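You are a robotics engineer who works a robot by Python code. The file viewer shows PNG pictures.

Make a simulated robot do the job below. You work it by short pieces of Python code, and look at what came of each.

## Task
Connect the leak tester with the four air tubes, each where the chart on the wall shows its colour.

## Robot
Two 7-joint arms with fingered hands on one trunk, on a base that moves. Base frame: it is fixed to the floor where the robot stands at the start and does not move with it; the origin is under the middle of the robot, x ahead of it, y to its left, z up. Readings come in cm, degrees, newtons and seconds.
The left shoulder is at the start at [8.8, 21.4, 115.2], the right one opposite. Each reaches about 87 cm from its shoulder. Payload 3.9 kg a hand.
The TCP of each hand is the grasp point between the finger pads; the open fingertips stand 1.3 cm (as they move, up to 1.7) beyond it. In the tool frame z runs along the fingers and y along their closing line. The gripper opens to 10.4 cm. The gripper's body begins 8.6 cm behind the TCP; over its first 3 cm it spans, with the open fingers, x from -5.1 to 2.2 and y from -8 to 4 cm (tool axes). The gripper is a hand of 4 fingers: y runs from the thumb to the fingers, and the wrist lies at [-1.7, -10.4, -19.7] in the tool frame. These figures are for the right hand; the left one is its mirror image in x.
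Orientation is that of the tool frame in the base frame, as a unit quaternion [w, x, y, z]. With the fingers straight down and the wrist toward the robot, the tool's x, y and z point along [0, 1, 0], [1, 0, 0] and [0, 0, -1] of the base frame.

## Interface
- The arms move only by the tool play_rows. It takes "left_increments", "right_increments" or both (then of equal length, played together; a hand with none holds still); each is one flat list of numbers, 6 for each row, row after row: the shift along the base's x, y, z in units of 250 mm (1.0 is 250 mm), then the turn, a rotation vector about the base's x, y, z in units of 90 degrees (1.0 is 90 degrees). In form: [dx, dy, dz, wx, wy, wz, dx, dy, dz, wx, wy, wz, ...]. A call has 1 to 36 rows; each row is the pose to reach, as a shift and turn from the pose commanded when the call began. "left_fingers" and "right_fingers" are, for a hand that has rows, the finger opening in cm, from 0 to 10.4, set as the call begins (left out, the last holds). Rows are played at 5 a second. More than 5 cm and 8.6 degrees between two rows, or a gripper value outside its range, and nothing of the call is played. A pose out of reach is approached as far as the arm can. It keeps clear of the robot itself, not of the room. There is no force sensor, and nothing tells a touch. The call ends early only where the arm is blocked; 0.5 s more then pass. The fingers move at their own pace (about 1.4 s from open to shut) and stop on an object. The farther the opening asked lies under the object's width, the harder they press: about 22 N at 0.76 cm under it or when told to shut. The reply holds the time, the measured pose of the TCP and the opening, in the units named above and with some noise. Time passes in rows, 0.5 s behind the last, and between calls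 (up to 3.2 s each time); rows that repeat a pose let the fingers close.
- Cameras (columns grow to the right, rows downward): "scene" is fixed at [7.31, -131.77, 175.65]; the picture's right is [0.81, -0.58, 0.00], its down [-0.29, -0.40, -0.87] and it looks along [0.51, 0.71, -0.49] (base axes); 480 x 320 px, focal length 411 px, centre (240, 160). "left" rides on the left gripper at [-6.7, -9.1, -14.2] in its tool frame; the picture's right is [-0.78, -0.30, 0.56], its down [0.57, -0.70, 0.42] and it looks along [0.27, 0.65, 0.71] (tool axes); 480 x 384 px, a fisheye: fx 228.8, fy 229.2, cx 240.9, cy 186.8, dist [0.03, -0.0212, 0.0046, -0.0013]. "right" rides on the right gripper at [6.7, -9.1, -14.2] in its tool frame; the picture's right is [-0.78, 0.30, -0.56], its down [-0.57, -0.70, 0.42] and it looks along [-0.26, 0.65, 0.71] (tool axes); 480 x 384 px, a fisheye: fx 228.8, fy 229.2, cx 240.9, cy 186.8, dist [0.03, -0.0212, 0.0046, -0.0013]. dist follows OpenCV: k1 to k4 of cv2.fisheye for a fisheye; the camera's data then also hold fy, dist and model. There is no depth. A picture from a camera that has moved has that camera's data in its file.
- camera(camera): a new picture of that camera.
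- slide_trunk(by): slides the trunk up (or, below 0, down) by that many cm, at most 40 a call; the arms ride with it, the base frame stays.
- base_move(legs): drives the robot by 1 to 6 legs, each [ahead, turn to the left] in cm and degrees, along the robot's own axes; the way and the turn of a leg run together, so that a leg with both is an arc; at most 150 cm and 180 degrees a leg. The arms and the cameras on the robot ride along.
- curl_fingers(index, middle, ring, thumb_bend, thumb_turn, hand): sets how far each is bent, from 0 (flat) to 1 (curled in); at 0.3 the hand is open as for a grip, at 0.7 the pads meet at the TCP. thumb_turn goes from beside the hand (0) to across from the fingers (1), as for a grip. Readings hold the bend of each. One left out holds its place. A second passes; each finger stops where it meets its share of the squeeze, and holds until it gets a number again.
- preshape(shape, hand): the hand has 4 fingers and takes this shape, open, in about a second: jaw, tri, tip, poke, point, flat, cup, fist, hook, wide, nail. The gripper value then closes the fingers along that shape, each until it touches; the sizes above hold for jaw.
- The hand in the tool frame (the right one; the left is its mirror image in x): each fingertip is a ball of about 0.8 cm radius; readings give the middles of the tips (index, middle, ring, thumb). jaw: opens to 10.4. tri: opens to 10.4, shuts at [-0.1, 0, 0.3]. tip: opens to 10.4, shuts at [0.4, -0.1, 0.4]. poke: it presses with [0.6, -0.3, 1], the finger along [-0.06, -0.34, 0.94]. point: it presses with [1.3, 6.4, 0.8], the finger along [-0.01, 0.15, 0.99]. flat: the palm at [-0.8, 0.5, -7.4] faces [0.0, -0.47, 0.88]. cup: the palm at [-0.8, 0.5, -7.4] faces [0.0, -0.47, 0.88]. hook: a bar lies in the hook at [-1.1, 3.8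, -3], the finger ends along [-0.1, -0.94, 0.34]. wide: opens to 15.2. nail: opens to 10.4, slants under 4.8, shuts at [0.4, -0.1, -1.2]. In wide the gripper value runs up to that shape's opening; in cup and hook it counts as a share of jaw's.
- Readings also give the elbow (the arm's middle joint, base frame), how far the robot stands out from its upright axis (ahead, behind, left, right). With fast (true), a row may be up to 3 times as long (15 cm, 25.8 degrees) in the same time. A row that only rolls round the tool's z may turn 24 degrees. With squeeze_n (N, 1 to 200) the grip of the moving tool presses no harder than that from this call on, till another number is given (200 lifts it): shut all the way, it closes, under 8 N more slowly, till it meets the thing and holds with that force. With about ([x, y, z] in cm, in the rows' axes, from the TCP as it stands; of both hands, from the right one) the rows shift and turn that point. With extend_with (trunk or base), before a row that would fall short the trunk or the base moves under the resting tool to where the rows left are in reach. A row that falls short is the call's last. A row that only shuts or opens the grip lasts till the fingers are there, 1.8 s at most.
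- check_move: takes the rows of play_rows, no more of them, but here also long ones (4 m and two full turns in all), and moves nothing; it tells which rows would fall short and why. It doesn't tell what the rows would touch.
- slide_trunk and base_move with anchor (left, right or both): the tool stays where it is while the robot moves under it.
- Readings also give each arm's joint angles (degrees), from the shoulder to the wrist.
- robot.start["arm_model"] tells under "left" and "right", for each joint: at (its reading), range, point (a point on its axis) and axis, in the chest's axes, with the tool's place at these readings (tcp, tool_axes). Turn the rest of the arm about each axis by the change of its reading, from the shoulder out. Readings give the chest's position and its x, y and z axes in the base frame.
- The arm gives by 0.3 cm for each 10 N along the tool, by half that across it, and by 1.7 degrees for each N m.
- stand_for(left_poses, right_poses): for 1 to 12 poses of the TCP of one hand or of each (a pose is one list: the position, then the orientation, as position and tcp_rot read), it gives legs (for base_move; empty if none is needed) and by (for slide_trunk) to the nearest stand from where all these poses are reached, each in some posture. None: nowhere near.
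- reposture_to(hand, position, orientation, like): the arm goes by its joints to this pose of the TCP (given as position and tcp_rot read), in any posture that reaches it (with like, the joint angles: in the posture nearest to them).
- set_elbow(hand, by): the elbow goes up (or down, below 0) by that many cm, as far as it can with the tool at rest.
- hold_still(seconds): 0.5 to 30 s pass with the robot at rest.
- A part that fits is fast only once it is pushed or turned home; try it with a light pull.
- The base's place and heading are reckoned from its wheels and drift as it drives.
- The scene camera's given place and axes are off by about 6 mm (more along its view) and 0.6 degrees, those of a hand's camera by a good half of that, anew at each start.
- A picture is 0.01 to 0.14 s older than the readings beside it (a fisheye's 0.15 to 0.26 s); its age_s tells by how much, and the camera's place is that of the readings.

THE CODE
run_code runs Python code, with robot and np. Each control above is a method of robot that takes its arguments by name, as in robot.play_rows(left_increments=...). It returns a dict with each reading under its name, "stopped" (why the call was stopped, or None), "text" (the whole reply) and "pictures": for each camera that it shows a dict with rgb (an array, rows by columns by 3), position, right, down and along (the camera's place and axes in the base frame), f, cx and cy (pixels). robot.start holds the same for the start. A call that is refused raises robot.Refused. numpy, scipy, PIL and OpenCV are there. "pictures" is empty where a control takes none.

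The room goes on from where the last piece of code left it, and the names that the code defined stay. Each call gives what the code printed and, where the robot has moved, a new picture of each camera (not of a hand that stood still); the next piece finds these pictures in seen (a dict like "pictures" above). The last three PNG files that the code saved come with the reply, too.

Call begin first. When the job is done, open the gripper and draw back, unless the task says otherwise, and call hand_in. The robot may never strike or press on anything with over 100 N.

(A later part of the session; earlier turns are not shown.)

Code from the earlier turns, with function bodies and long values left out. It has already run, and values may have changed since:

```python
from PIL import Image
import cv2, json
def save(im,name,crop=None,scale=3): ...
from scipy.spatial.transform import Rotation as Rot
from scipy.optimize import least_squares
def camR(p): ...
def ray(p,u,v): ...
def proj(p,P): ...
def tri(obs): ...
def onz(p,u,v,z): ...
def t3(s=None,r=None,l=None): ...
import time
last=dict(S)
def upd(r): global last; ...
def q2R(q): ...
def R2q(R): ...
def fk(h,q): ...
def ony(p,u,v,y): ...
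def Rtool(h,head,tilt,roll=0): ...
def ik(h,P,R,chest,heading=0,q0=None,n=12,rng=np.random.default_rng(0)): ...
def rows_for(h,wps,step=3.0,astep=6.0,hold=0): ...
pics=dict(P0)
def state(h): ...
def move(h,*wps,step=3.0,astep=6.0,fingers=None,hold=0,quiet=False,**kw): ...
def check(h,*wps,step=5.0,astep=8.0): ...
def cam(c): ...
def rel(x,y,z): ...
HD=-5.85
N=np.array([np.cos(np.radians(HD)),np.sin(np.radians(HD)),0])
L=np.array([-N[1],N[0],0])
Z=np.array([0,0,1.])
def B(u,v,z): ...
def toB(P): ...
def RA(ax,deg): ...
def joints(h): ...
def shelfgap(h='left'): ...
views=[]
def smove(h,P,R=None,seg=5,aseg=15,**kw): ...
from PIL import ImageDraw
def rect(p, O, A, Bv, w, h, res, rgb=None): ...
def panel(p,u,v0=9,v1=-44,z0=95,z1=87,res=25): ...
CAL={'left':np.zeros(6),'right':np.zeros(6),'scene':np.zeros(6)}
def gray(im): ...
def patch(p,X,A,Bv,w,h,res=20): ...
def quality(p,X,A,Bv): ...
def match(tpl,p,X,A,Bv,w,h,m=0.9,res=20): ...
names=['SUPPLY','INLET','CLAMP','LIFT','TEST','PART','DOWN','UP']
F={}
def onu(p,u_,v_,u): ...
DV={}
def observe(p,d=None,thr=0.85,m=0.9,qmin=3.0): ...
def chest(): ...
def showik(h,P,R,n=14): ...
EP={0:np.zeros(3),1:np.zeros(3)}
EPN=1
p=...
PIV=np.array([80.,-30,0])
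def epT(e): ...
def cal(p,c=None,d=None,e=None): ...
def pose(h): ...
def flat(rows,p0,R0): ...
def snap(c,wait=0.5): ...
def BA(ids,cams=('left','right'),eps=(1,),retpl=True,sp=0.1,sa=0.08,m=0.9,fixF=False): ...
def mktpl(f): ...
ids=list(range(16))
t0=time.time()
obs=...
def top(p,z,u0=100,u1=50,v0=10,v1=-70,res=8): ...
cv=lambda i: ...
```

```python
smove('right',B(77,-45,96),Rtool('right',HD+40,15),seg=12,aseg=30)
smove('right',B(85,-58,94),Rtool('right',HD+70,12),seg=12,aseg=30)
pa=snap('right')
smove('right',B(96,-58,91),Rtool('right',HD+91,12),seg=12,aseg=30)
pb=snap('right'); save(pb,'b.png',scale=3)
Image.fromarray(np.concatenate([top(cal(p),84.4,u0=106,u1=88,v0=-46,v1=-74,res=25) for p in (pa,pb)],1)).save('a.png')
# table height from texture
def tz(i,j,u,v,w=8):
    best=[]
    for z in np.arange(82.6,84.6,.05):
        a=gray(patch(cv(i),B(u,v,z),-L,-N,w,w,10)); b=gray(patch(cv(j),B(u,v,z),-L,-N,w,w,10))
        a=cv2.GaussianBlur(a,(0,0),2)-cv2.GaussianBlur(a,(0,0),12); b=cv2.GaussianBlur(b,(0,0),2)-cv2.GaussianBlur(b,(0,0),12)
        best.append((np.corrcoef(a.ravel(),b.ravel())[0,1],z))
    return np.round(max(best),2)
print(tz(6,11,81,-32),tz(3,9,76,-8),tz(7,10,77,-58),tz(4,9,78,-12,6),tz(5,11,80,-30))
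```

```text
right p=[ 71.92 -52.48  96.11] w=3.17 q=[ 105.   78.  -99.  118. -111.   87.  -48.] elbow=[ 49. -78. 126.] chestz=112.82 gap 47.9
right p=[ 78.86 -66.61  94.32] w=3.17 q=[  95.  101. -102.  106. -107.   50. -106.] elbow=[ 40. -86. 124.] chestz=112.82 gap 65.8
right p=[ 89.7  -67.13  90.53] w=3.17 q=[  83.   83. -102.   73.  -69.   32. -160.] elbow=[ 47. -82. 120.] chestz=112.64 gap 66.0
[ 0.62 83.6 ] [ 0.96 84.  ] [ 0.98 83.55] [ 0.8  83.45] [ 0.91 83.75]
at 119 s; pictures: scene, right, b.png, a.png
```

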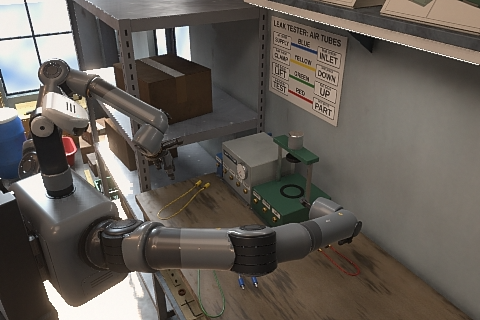

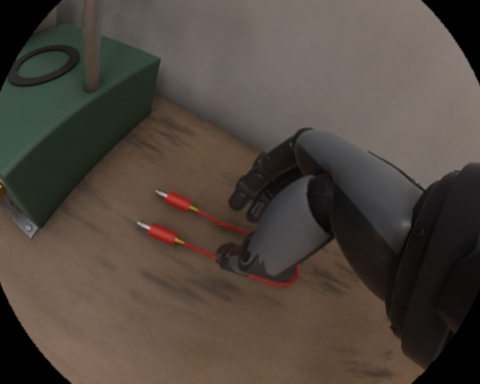

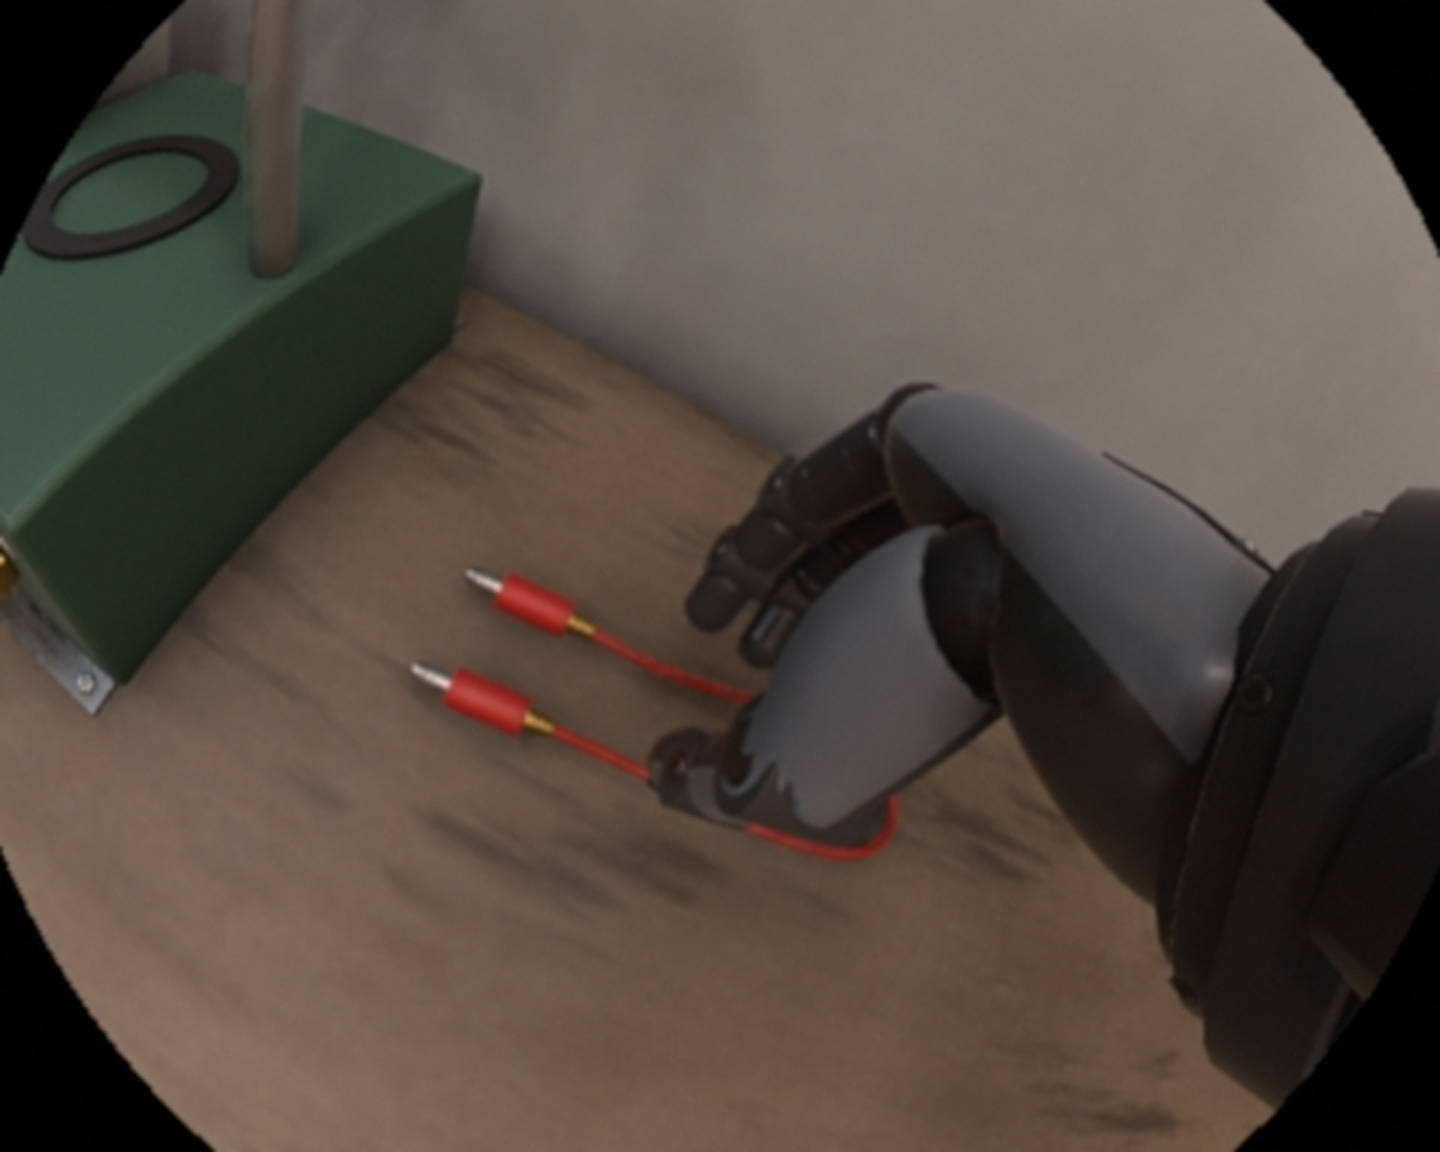

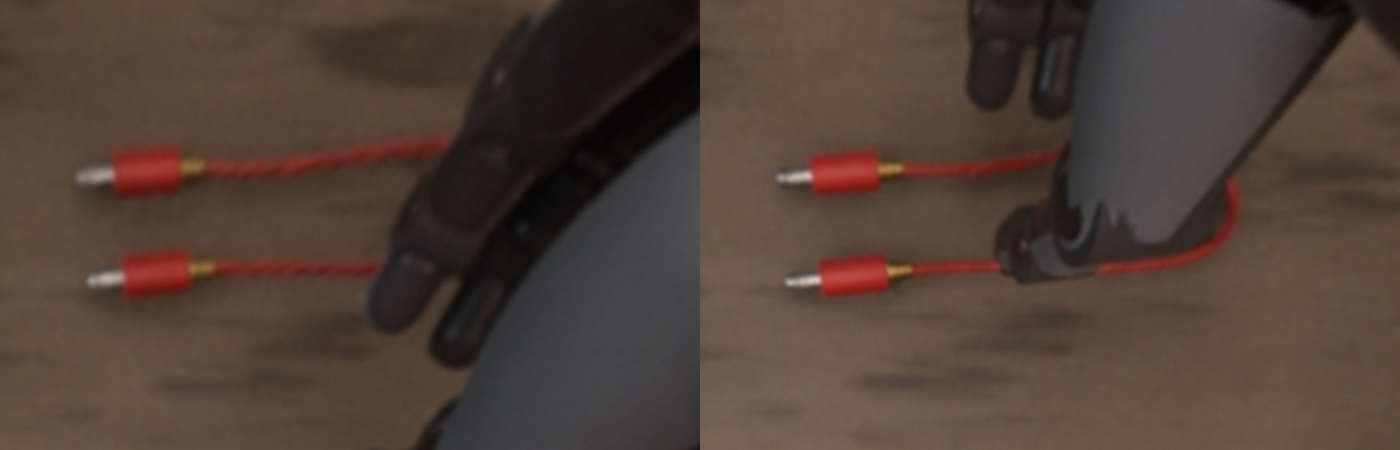

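```python
from scipy.special import ndtr
TH=np.linspace(0,2*np.pi,72,endpoint=False); NH=np.stack([np.cos(TH),np.sin(TH)],1)
def rim(C,d,r,n=36):
    a=np.cross(d,[0.1,0.2,1.]); a/=np.linalg.norm(a); b=np.cross(d,a); t=np.linspace(0,2*np.pi,n,endpoint=False)
    return C+r*(np.cos(t)[:,None]*a+np.sin(t)[:,None]*b)
def sdf(p,px,C,d,s0,s1,r0,r1=None):
    r1=r0 if r1 is None else r1
    uv=proj(p,np.concatenate([rim(C+d*s0,d,r0),rim(C+d*s1,d,r1)]))
    ax=proj(p,C+d*s1)-proj(p,C+d*s0); a=np.arctan2(ax[1],ax[0]); nh=np.stack([np.cos(TH+a),np.sin(TH+a)],1)
    return (px@nh.T-(uv@nh.T).max(0)).max(1)
def dirv(az,el): az,el=np.radians([az,el]); return np.array([np.cos(az)*np.cos(el),np.sin(az)*np.cos(el),np.sin(el)])
PL=dict(hl=1.32,r=0.72,sl=1.45,sr=0.29)
def chroma(rgb,col):
    x=rgb.astype(float); R,G,Bb=x[...,0],x[...,1],x[...,2]
    return {'red':R-1.35*G,'green':G-0.9*R,'blue':Bb-0.8*R,'yellow':G-1.25*Bb}[col]
def fitplug(ps,C,az,el,col,free='xyza',verbose=True,zfix=None):
    # returns centre, direction of the plug's body
    x=np.array([*C,az,el,PL['hl'],PL['r']],float); idx=['xyzaelr'.index(c) for c in free]
    for it in range(3):
        data=[]
        for p in ps:
            c=proj(p,x[:3]); yy,xx=np.mgrid[int(c[1])-45:int(c[1])+46,int(c[0])-45:int(c[0])+46]
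            m=(xx>=0)&(xx<480)&(yy>=0)&(yy<384); px=np.stack([xx[m],yy[m]],1)
            s=sdf(p,px,x[:3],dirv(x[3],x[4]),-x[5],x[5],x[6]); px=px[(s<(7 if it==0 else 4))]
            ch=chroma(p['rgb'][px[:,1],px[:,0]],col); lo,hi=np.percentile(ch,[15,80]); data.append((p,px,np.clip((ch-lo)/(hi-lo),-.1,1.0)))
        def res(v):
            y=x.copy(); y[idx]=v; o=[]
            for p,px,ch in data: o.append(ndtr(-sdf(p,px,y[:3],dirv(y[3],y[4]),-y[5],y[5],y[6])/(2.0 if it==0 else 1.1))-ch)
            return np.concatenate(o)
        s=least_squares(res,x[idx],diff_step=None,loss='soft_l1',f_scale=0.2,max_nfev=30); x[idx]=s.x
    if verbose: print(col,'B',toB(x[:3]),'head %.1f el %.1f hl %.2f r %.2f rms %.2f'%(x[3]-HD,x[4],x[5],x[6],np.sqrt((s.fun**2).mean())))
    return x[:3].copy(),dirv(x[3],x[4])
def toolpose(p):
    Re,te=epT(EP[p['ep']]); return Re@p['tp']+te,Re@p['tR']
def overlay(p,ctr,plugs=(),pts=(),balls=(),half=50,sc=7):
    c=proj(p,ctr); x0,y0=int(c[0])-half,int(c[1])-half
    M=np.array([[sc,0,-x0*sc],[0,sc,-y0*sc]],float)
    im=cv2.warpAffine(p['rgb'],M,(2*half*sc,2*half*sc),flags=cv2.INTER_CUBIC)
    im=(255*(im/255.)**0.7).astype(np.uint8)
    T=lambda P:((proj(p,P)-[x0,y0])*sc)
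    for C,d in plugs:
        for s0,s1,r0,r1 in ((-PL['hl'],PL['hl'],PL['r'],PL['r']),(PL['hl'],PL['hl']+PL['sl'],PL['sr'],PL['sr'])):
            h=cv2.convexHull(T(np.concatenate([rim(C+d*s0,d,r0),rim(C+d*s1,d,r1)])).astype(np.int32)); cv2.polylines(im,[h],True,(0,255,255),1)
    for P in pts:
        u=T(P); cv2.drawMarker(im,(int(u[0]),int(u[1])),(255,0,255),cv2.MARKER_CROSS,9,1)
    for P,r in balls:
        d=P-p['position']; d/=np.linalg.norm(d); cv2.polylines(im,[T(rim(P,d,r)).astype(np.int32)],True,(255,255,0),1)
    return im
def tipballs(p):
    tp,tR=toolpose(p); return [(tp+tR@t,0.8) for t in p['tips'][[0,1,3]]]
ps=[cal(pa),cal(pb),cv(13)]
R1=fitplug(ps,B(95,-52.2,84.3),HD+95,0,'red','xyzaelr')
R2=fitplug(ps,B(99.2,-51.9,84.3),HD+95,0,'red','xyzaelr')
G=fitplug([cv(6),cv(14),cv(10)],B(66,-33,84.3),HD+70,0,'green','xyzaelr')
q=cal(pb)
Image.fromarray(np.concatenate([overlay(q,R1[0],[R1,R2]),overlay(q,toolpose(q)[0],balls=tipballs(q))],1)).save('a.png')
```

```text
red B [ 94.79 -52.26  84.81] head 96.8 el 0.0 hl 1.25 r 0.67 rms 0.09
red B [ 98.82 -51.9   84.79] head 95.6 el 1.1 hl 1.26 r 0.67 rms 0.08
green B [ 66.56 -32.9   84.57] head 70.5 el -1.0 hl 1.22 r 0.65 rms 0.10
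at 119 s; pictures: a.png
```

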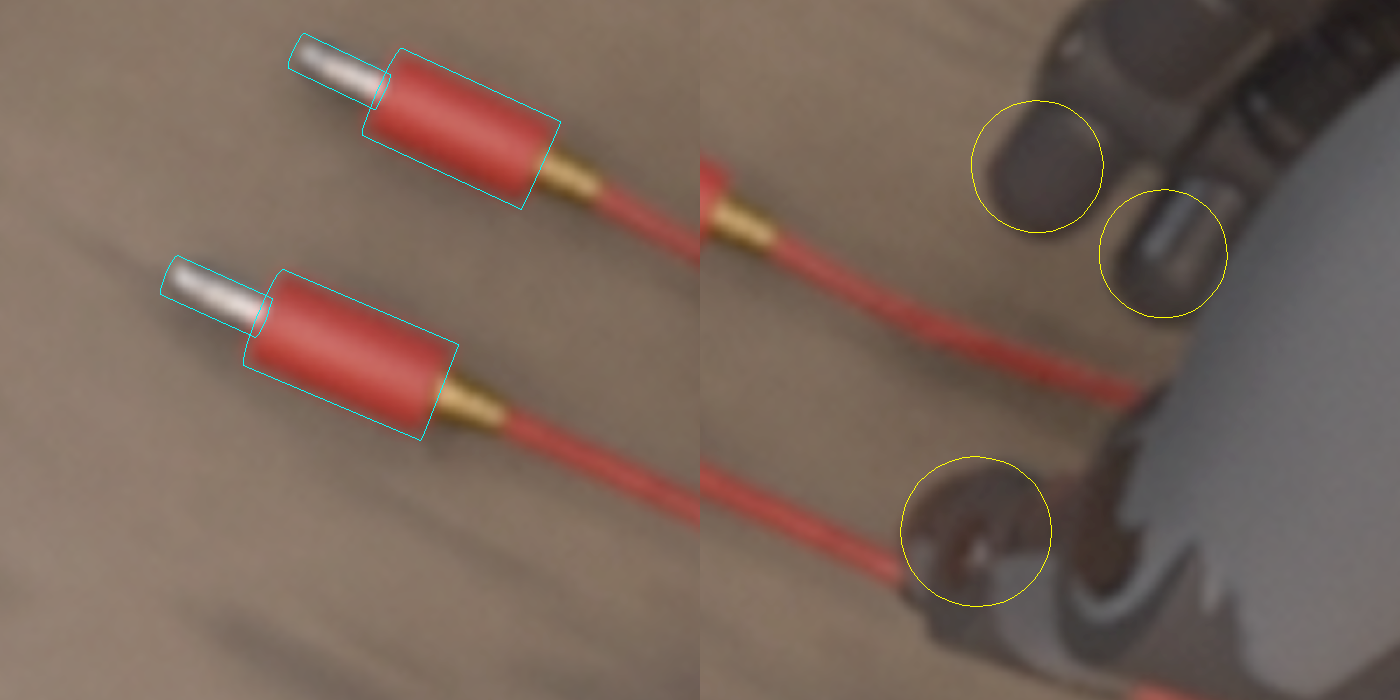

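```python
PL.update(hl=1.27,r=0.68,sl=1.42,sr=0.27)
def headof(d): return np.degrees(np.arctan2(d[1],d[0]))
def gpose(h,C,d,tilt,dz=0,along=0.0):
    # TCP pose that puts the body's middle between index and middle finger; dz: extra height
    R=Rtool(h,headof(d),tilt); t=np.radians(tilt); dd=np.array([d[0],d[1],0]); dd/=np.linalg.norm(dd)
    fwd=-0.125*np.cos(t)+0.37*np.sin(t)
    low=max(1.11*np.sin(t)+0.34*np.cos(t),-0.88*np.sin(t)+0.4*np.cos(t))
    P=C-dd*(fwd+along); P[2]=C[2]-PL['r']+0.8+low+dz
    return P,R
P,R=gpose('right',*R2,10)
print(toB(P))
check('right',(P+Z*2.5,R),(P,R))
smove('right',P+Z*3.5-N*2.5-L*1,R,fingers=2.4)
pc=snap('right')
smove('right',P+Z*2,R)
pd=snap('right')
R2=fitplug([cal(p) for p in (pa,pb,pc)],R2[0],headof(R2[1]),0,'red','xyza')
R1=fitplug([cal(p) for p in (pa,pb,pc)],R1[0],headof(R1[1]),0,'red','xyza')
Image.fromarray(np.concatenate([overlay(cal(q),R2[0],[R1,R2],balls=tipballs(q)) for q in (pc,pd)],1)).save('a.png')
```

```text
[ 98.82 -51.84  85.44]
every row is in reach
right fingertips at the last pose, as now bent (base frame): [[95.1, -61.2, 85.4], [95.1, -63.1, 85.0], [92.1, -66.0, 90.4], [90.4, -62.0, 85.3]]
right p=[ 90.25 -62.62  88.95] w=2.19 q=[  84.   77. -102.   72.  -73.   32. -158.] elbow=[ 49. -80. 119.] chestz=112.77 gap 66.0
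right p=[ 93.06 -61.7   87.68] w=2.19 q=[  82.   70. -102.   63.  -68.   32. -163.] elbow=[ 52. -77. 118.] chestz=112.56 gap 64.6
red B [ 98.88 -51.89  84.66] head 95.1 el 0.0 hl 1.27 r 0.68 rms 0.07
red B [ 94.82 -52.24  84.68] head 96.3 el 0.0 hl 1.27 r 0.68 rms 0.12
at 123 s; pictures: scene, right, a.png
```

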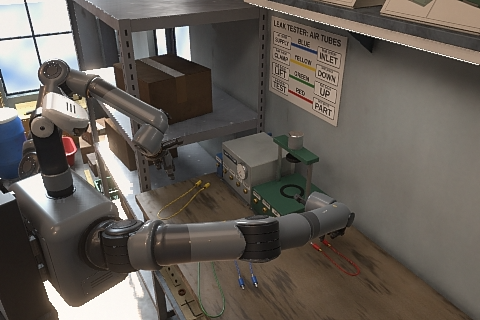

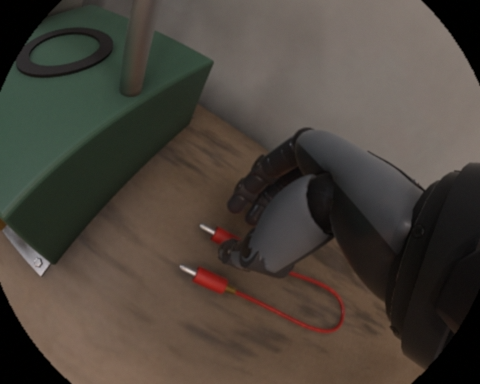

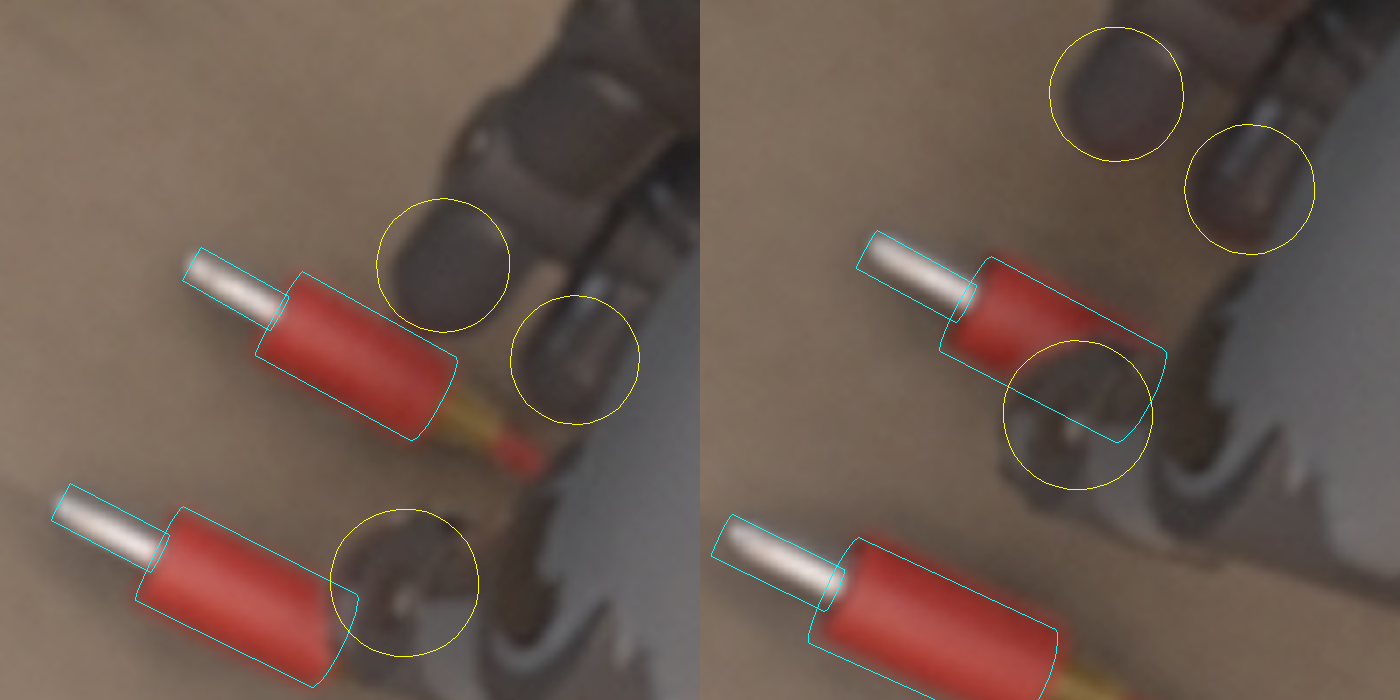

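```python
def nudge(h,dP=(0,0,0),rv=(0,0,0),n=None,fingers=None,hold=0,speed=0.5,**kw):
    Re,te=epT(EP[EPN]); dP=Re.T@np.array(dP,float); rv=Re.T@np.array(rv,float)
    n=n or max(1,int(np.ceil(max(np.linalg.norm(dP)/speed,np.linalg.norm(rv)/3))))
    o=[]
    for i in list(range(1,n+1))+[n]*hold: o+=list(dP*i/n/25)+list(rv*i/n/90)
    a={h+'_increments':[float(x) for x in o]}
    if fingers is not None: a[h+'_fingers']=fingers
    r=upd(robot.play_rows(**a,**kw)); pics.update(r['pictures']); return r
P,R=gpose('right',*R2,10); print(toB(P))
print(toB(pose('right')[0]))
d=P+Z*0.7-pose('right')[0]; nudge('right',d); 
seq=[]
for k in range(5):
    q=snap('right'); seq.append(q)
    C,dd=fitplug([cal(q)],R1[0],headof(R1[1]),0,'red','xya',verbose=False)
    print(toB(toolpose(q)[0]),toB(C),last['right_fingertips'],last['chest position'][2])
    if k<4: nudge('right',-Z*0.2)
Image.fromarray(np.concatenate([overlay(cal(q),R2[0],[R1,R2],balls=tipballs(q)) for q in (seq[0],seq[-1])],1)).save('a.png')
```

```text
[ 98.88 -51.83  85.31]
[ 98.88 -51.88  87.69]
[ 98.82 -51.52  85.9 ] [ 94.89 -52.3   84.68] [[0.98, 1.99, 0.42], [-1.11, 1.96, 0.41], [-2.97, -0.69, -5.46], [0.02, -1.95, 0.3]] 112.56
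[ 98.87 -51.61  85.7 ] [ 94.94 -52.32  84.68] [[0.98, 1.99, 0.42], [-1.11, 1.96, 0.41], [-2.97, -0.69, -5.46], [0.02, -1.95, 0.3]] 112.56
[ 98.83 -51.56  85.51] [ 94.9  -52.37  84.68] [[0.98, 1.99, 0.42], [-1.11, 1.96, 0.41], [-2.97, -0.69, -5.46], [0.02, -1.95, 0.3]] 112.56
[ 98.89 -51.6   85.45] [ 94.96 -52.39  84.68] [[0.98, 1.99, 0.42], [-1.09, 2.02, 0.23], [-2.97, -0.69, -5.46], [0.02, -1.95, 0.3]] 112.56
[ 98.74 -51.65  85.52] [ 94.79 -52.36  84.68] [[0.98, 1.99, 0.42], [-1.13, 1.92, 0.43], [-2.97, -0.69, -5.46], [0.02, -1.95, 0.3]] 112.53
at 129 s; pictures: scene, right, a.png
```

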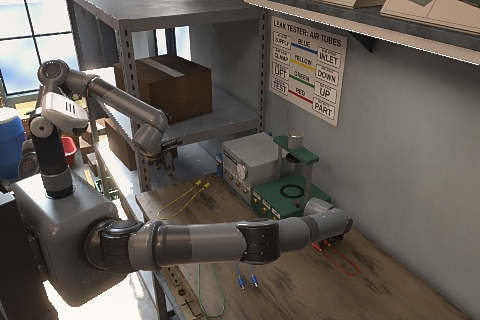

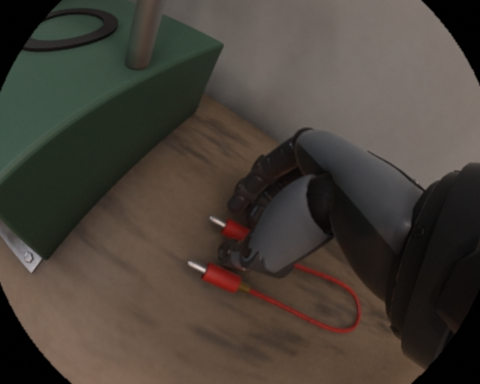

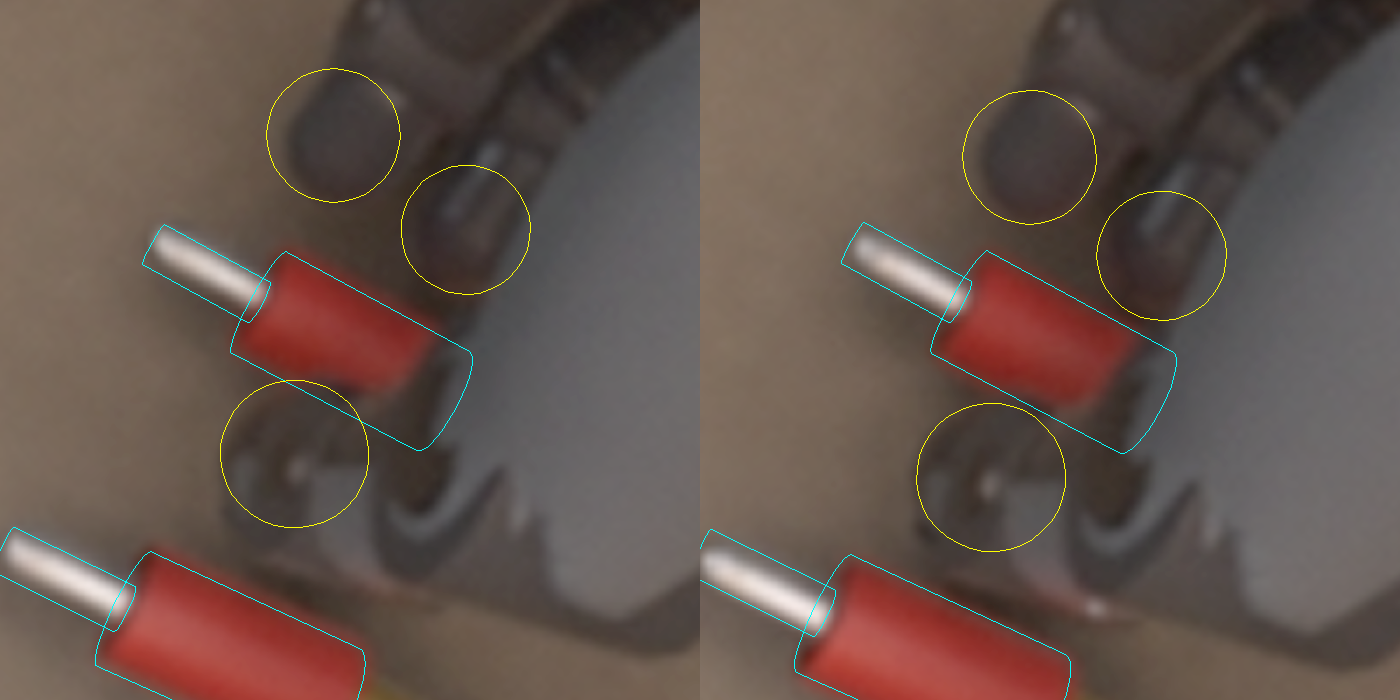

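```python
nudge('right',Z*0.6)
nudge('right',-L*0.3+N*0.03)
nudge('right',-Z*0.25)
q0=snap('right'); print(toB(toolpose(q0)[0]))
nudge('right',fingers=0.0,n=6,squeeze_n=15)
q1=snap('right'); print(toB(toolpose(q1)[0]),last['right_gripper_width'],last['right_fingertips'])
Image.fromarray(np.concatenate([overlay(cal(q),R2[0],[R1,R2],balls=tipballs(q)) for q in (q0,q1)],1)).save('a.png')
```

```text
[ 98.71 -51.94  85.48]
[ 98.68 -51.94  85.46] 0.75 [[0.85, 1.05, 0.4], [-1.11, 1.07, 0.32], [-3.05, -0.45, -6.43], [-0.01, -1.22, 0.28]]
at 134 s; pictures: scene, right, a.png
```

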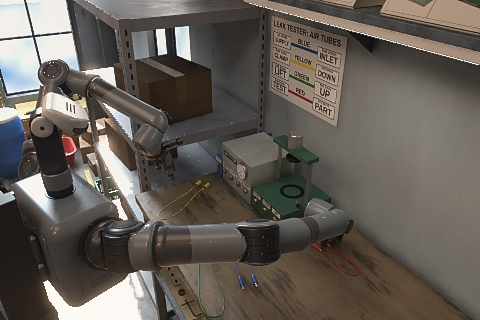

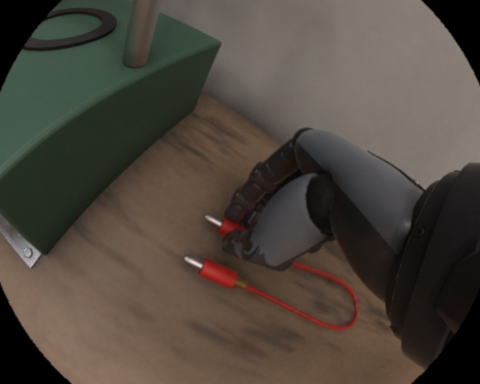

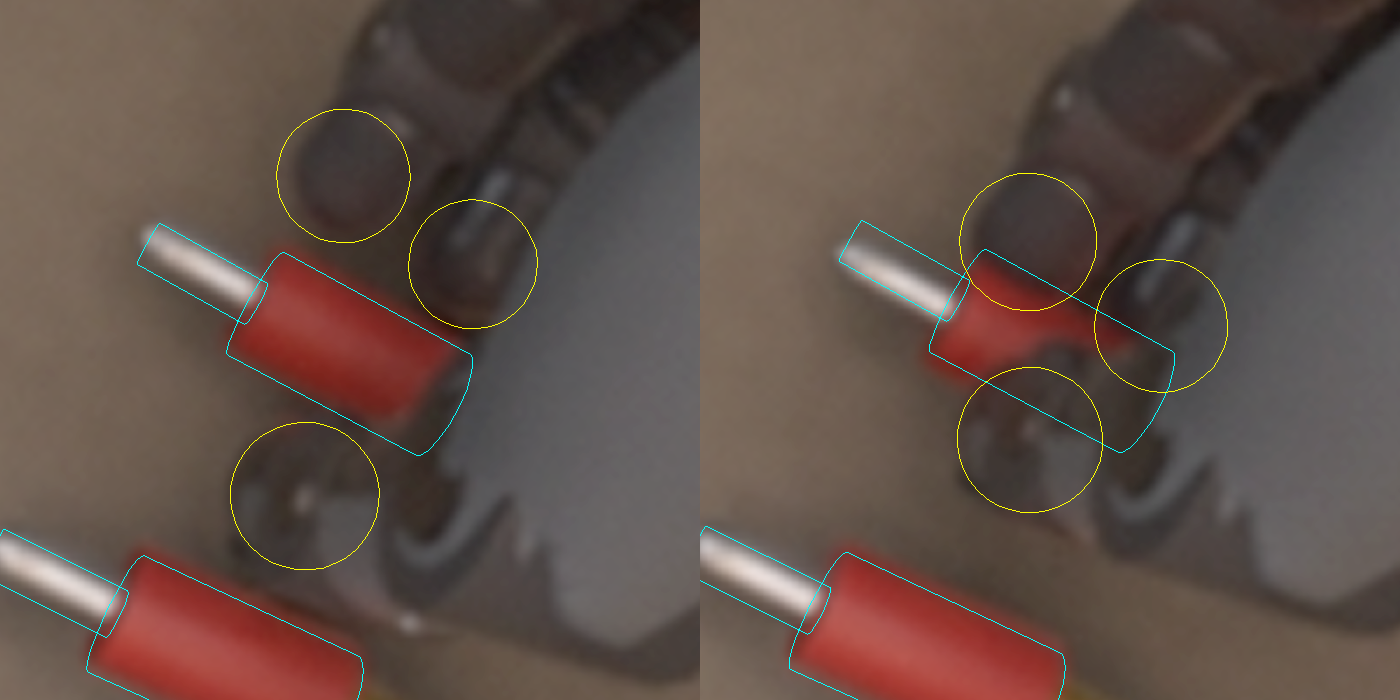

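```python
nudge('right',Z*2,speed=0.4)
q2=snap('right'); print(toB(toolpose(q2)[0]),last['right_gripper_width'],last['right_fingertips'])
nudge('right',Z*3,speed=0.6)
q3=snap('right',2); print(toB(toolpose(q3)[0]),last['right_gripper_width'],last['right_fingertips'])
Image.fromarray(np.concatenate([overlay(cal(q),toolpose(q)[0],balls=tipballs(q),half=35,sc=7) for q in (q1,q2,q3)],1)).save('a.png')
```

```text
[ 98.89 -52.07  87.36] 0.73 [[0.85, 1.05, 0.4], [-1.11, 1.07, 0.32], [-3.05, -0.45, -6.43], [-0.01, -1.22, 0.28]]
[ 98.72 -51.9   90.36] 0.73 [[0.85, 1.05, 0.4], [-1.11, 1.07, 0.32], [-3.05, -0.45, -6.43], [-0.01, -1.22, 0.28]]
at 140 s; pictures: scene, right, a.png
```

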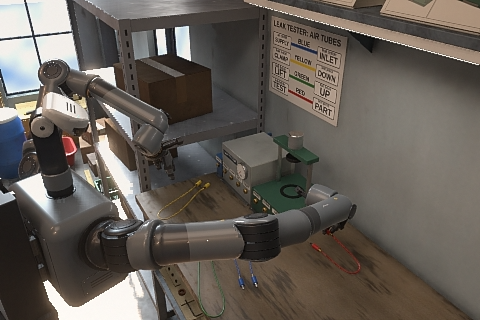

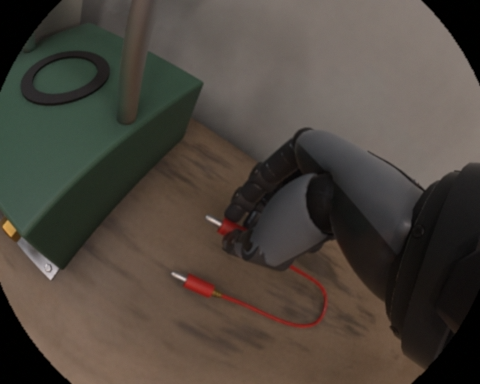

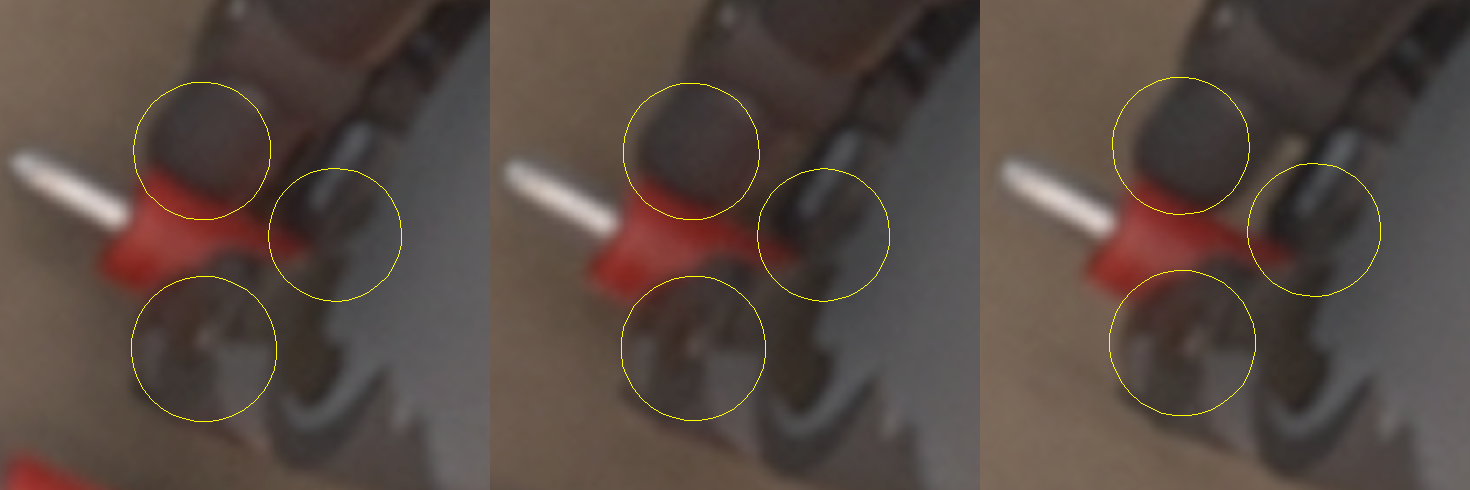

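```python
smove('right',B(84,-52,94),Rtool('right',HD+90,10),seg=8,step=1.5)
save(snap('right',0),'a.png',scale=2)
smove('right',B(80,-38,94),Rtool('right',HD+45,10),seg=8,step=1.5,astep=4)
save(snap('right',0),'b.png',scale=2)
print(last['right_gripper_width'])
```

```text
right p=[ 78.4  -60.16  94.12] w=0.73 q=[  97.   97. -105.  106.  -99.   42. -125.] elbow=[ 42. -84. 124.] chestz=113.02 gap 63.9
right p=[ 75.76 -45.85  94.06] w=0.03 q=[ 107.   61. -103.  102. -106.   83.  -53.] elbow=[ 53. -71. 126.] chestz=112.55 gap 41.0
0.03
at 149 s; pictures: scene, right, a.png, b.png
```

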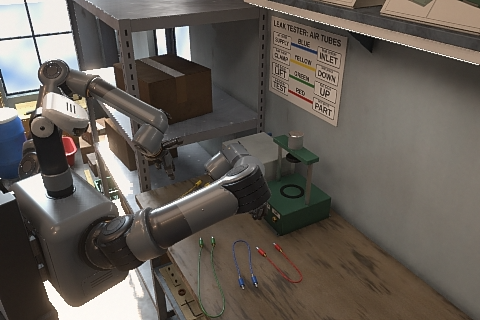

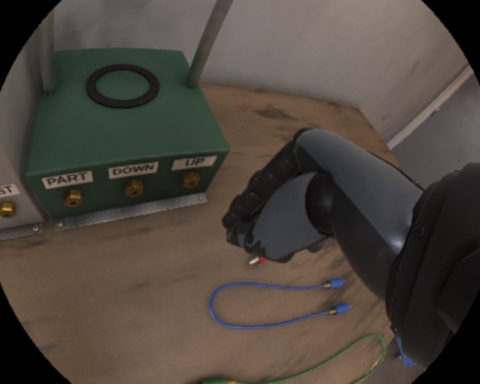

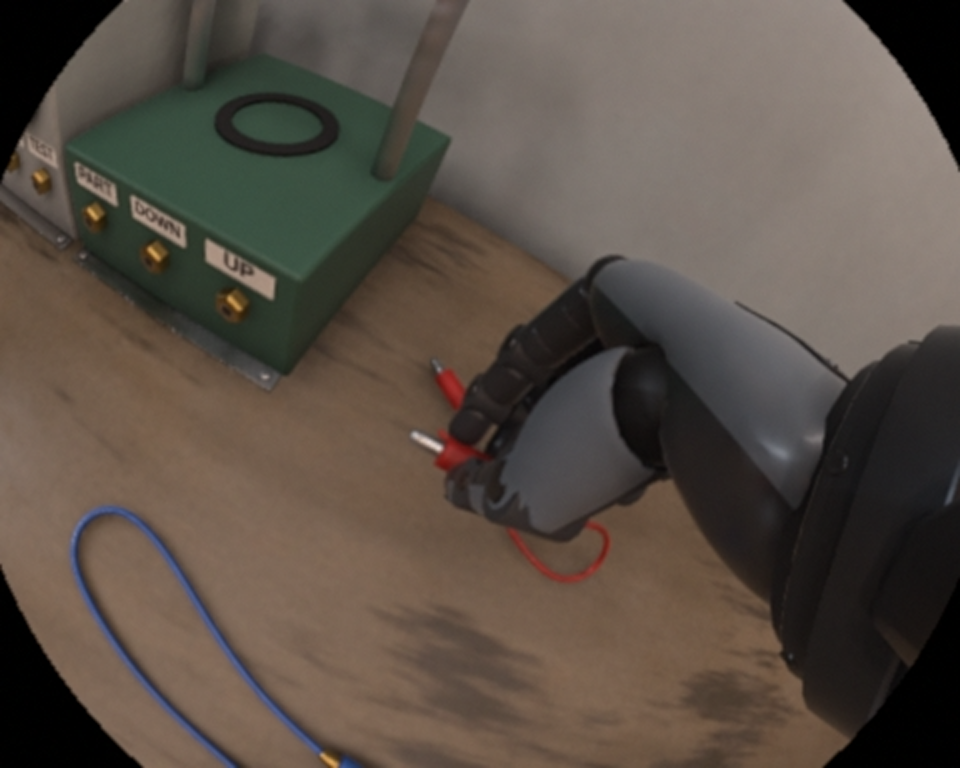

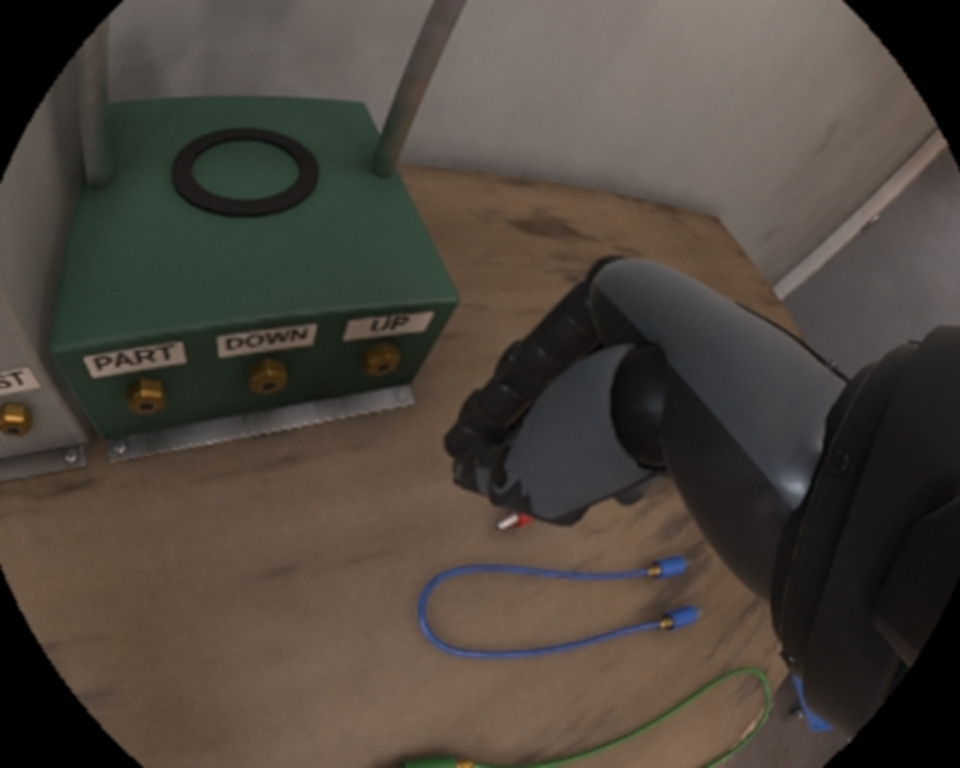

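```python
upd(robot.preshape(shape='tip',hand='right'))
for w in (2.4,1.5,1.1):
    nudge('right',fingers=w,n=4); print(last['right_gripper_width'],last['right_fingertips'])
nudge('right',fingers=2.6,n=2)
smove('right',B(82,-58,95),Rtool('right',HD+80,25),seg=12,aseg=30)
pa=snap('right'); save(pa,'b.png',scale=2)
def topview(p,z=84.7,u0=100,u1=50,v0=10,v1=-70,res=14):
    im=Image.fromarray((255*(top(p,z,u0,u1,v0,v1,res)/255.)**.75).astype(np.uint8)); d=ImageDraw.Draw(im)
    for u in range(int(np.ceil(u1/5)*5),int(u0)+1,5):
        y=(u0-u)*res; d.text((2,y-5),str(u),fill=(255,255,255))
        for v in range(int(np.ceil(v1/5)*5),int(v0)+1,5):
            x=(v0-v)*res; d.line([x-2,y,x+2,y],fill=(255,255,255)); d.line([x,y-2,x,y+2],fill=(255,255,255))
    for v in range(int(np.ceil(v1/5)*5),int(v0)+1,5): d.text(((v0-v)*res-8,2),str(v),fill=(255,255,255))
    return np.array(im)
Image.fromarray(topview(cal(pa),u0=100,u1=60,v0=-30,v1=-80,res=20)).save('a.png')
```

```text
2.21 [[0.85, 1.89, 0.39], [-1.13, -0.28, -4.62], [-2.96, -0.67, -5.46], [0.1, -2.1, 0.33]]
1.39 [[0.8, 1.33, 0.44], [-1.13, -0.28, -4.62], [-2.96, -0.67, -5.46], [-0.03, -1.63, 0.27]]
0.98 [[0.82, 1.14, 0.37], [-1.06, -0.42, -4.57], [-2.96, -0.67, -5.46], [0.01, -1.47, 0.28]]
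right p=[ 75.81 -65.95  94.99] w=2.32 q=[  96.  113. -110.  111.  -88.   30. -129.] elbow=[ 33. -87. 122.] chestz=112.59 gap 65.6
at 161 s; pictures: scene, right, b.png, a.png
```

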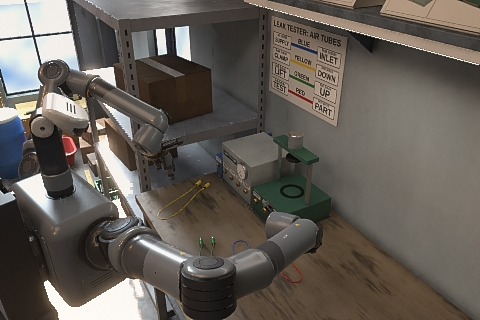

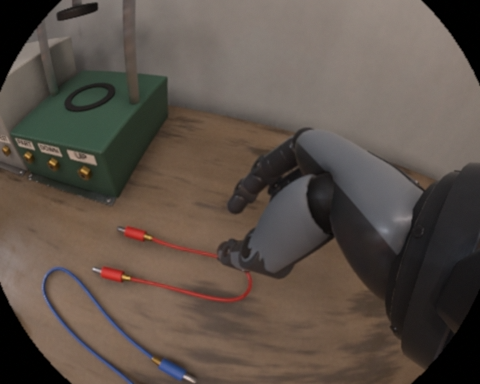

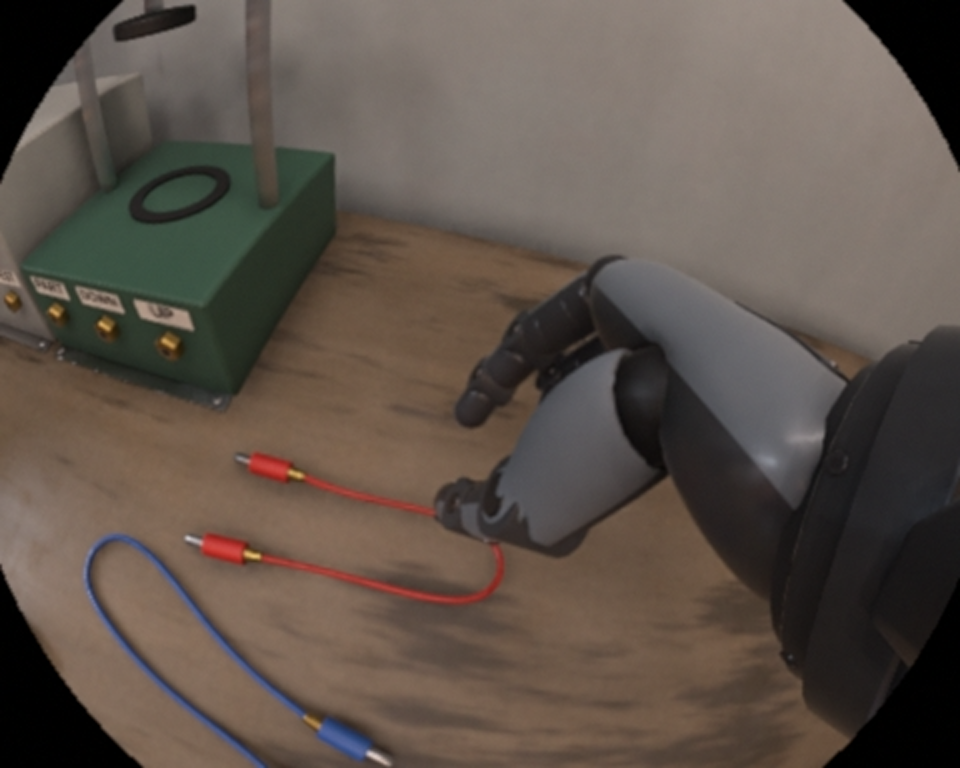

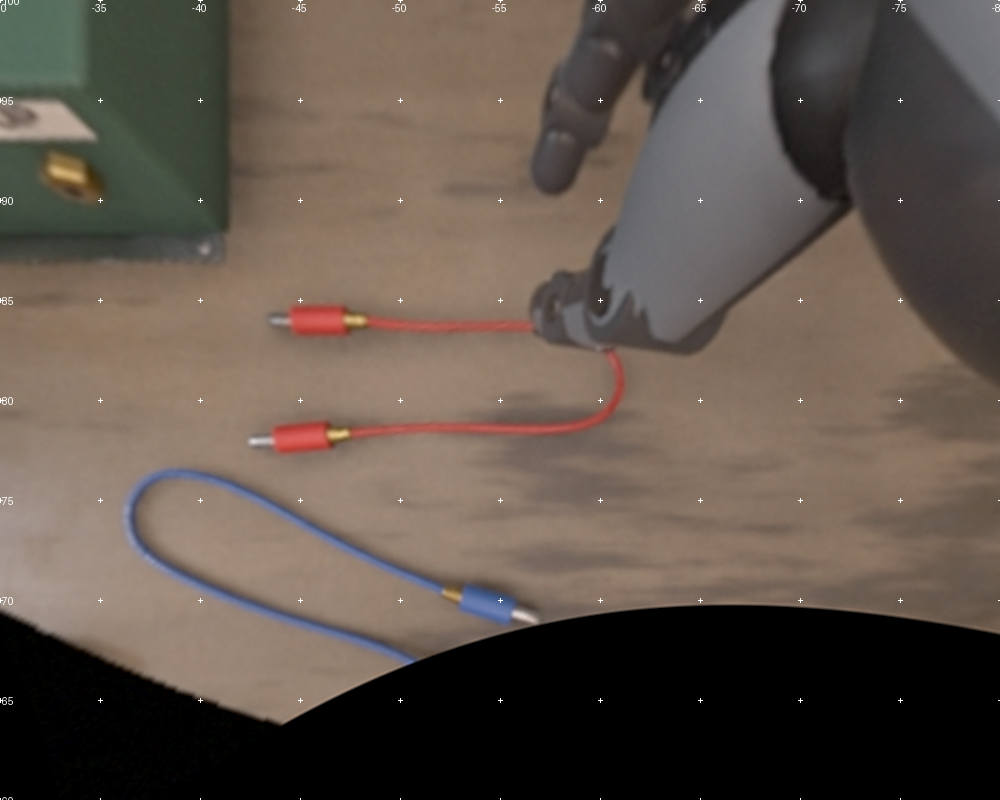

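```python
TI=np.array([0.82,1.2,0.38]); TT=np.array([0,-1.47,0.28])
def gframe(h,tilt,yawf=0.5):
    s=1 if h=='right' else -1
    a=TI-TT; a/=np.linalg.norm(a); t=np.radians(tilt)
    dn=np.array([-np.sin(t),0,np.cos(t)]); dn-=a*(a@dn); dn/=np.linalg.norm(dn)
    y=np.array([0,1.,0]); y-=dn*(dn@y); y/=np.linalg.norm(y)
    lat=yawf*a+(1-yawf)*y; lat/=np.linalg.norm(lat); d=np.cross(lat,dn)
    M=np.array([s,1,1]); return d*M,dn*M,(TI+TT)/2*M
def Ralign(dt,dnt,d,roll=0):
    # tool rotation taking plug dir dt (tool) to d (world) and dnt to straight down, then rolled about d
    dn=-Z-d*(d@-Z); dn/=np.linalg.norm(dn); dnt=dnt-dt*(dt@dnt); dnt=dnt/np.linalg.norm(dnt)
    return RA(d,roll)@np.stack([d,dn,np.cross(d,dn)],1)@np.stack([dt,dnt,np.cross(dt,dnt)],1).T
def ppose(h,C,d,tilt=30,yawf=0.5,along=0,dz=0.12):
    dt,dnt,m=gframe(h,tilt,yawf); dd=np.array([d[0],d[1],0]); dd/=np.linalg.norm(dd)
    R=Ralign(dt,dnt,dd); return C+dd*along+Z*dz-R@m,R
T1=fitplug([cal(pa)],B(84,-45.9,84.75),HD+90,0,'red','xya')
P,R=ppose('right',*T1)
check('right',(P+Z*4,R),(P,R))
smove('right',P+Z*5-N*3-L*2,R,seg=12,aseg=30); pb=snap('right')
smove('right',P+Z*2.5+N*2-L*3,R); pc=snap('right')
T1=fitplug([cal(p) for p in (pa,pb,pc)],T1[0],headof(T1[1]),0,'red','xyza')
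Image.fromarray(np.concatenate([overlay(cal(q),T1[0],[T1],balls=tipballs(q)) for q in (pb,pc)],1)).save('a.png')
```

```text
red B [ 83.94 -45.99  84.75] head 90.4 el 0.0 hl 1.27 r 0.68 rms 0.11
every row is in reach
right fingertips at the last pose, as now bent (base frame): [[80.8, -54.4, 84.8], [77.9, -58.0, 88.5], [77.2, -59.9, 88.4], [76.7, -54.3, 84.9]]
right p=[ 75.54 -56.52  89.82] w=2.32 q=[  96.   98. -113.  110.  -96.   27. -109.] elbow=[ 41. -85. 123.] chestz=112.76 gap 64.8
right p=[ 80.71 -58.11  87.37] w=2.32 q=[  89.   90. -112.   97.  -84.   22. -122.] elbow=[ 45. -83. 121.] chestz=112.8 gap 65.8
red B [ 83.77 -46.17  84.8 ] head 89.6 el 0.0 hl 1.27 r 0.68 rms 0.15
at 165 s; pictures: scene, right, a.png
```

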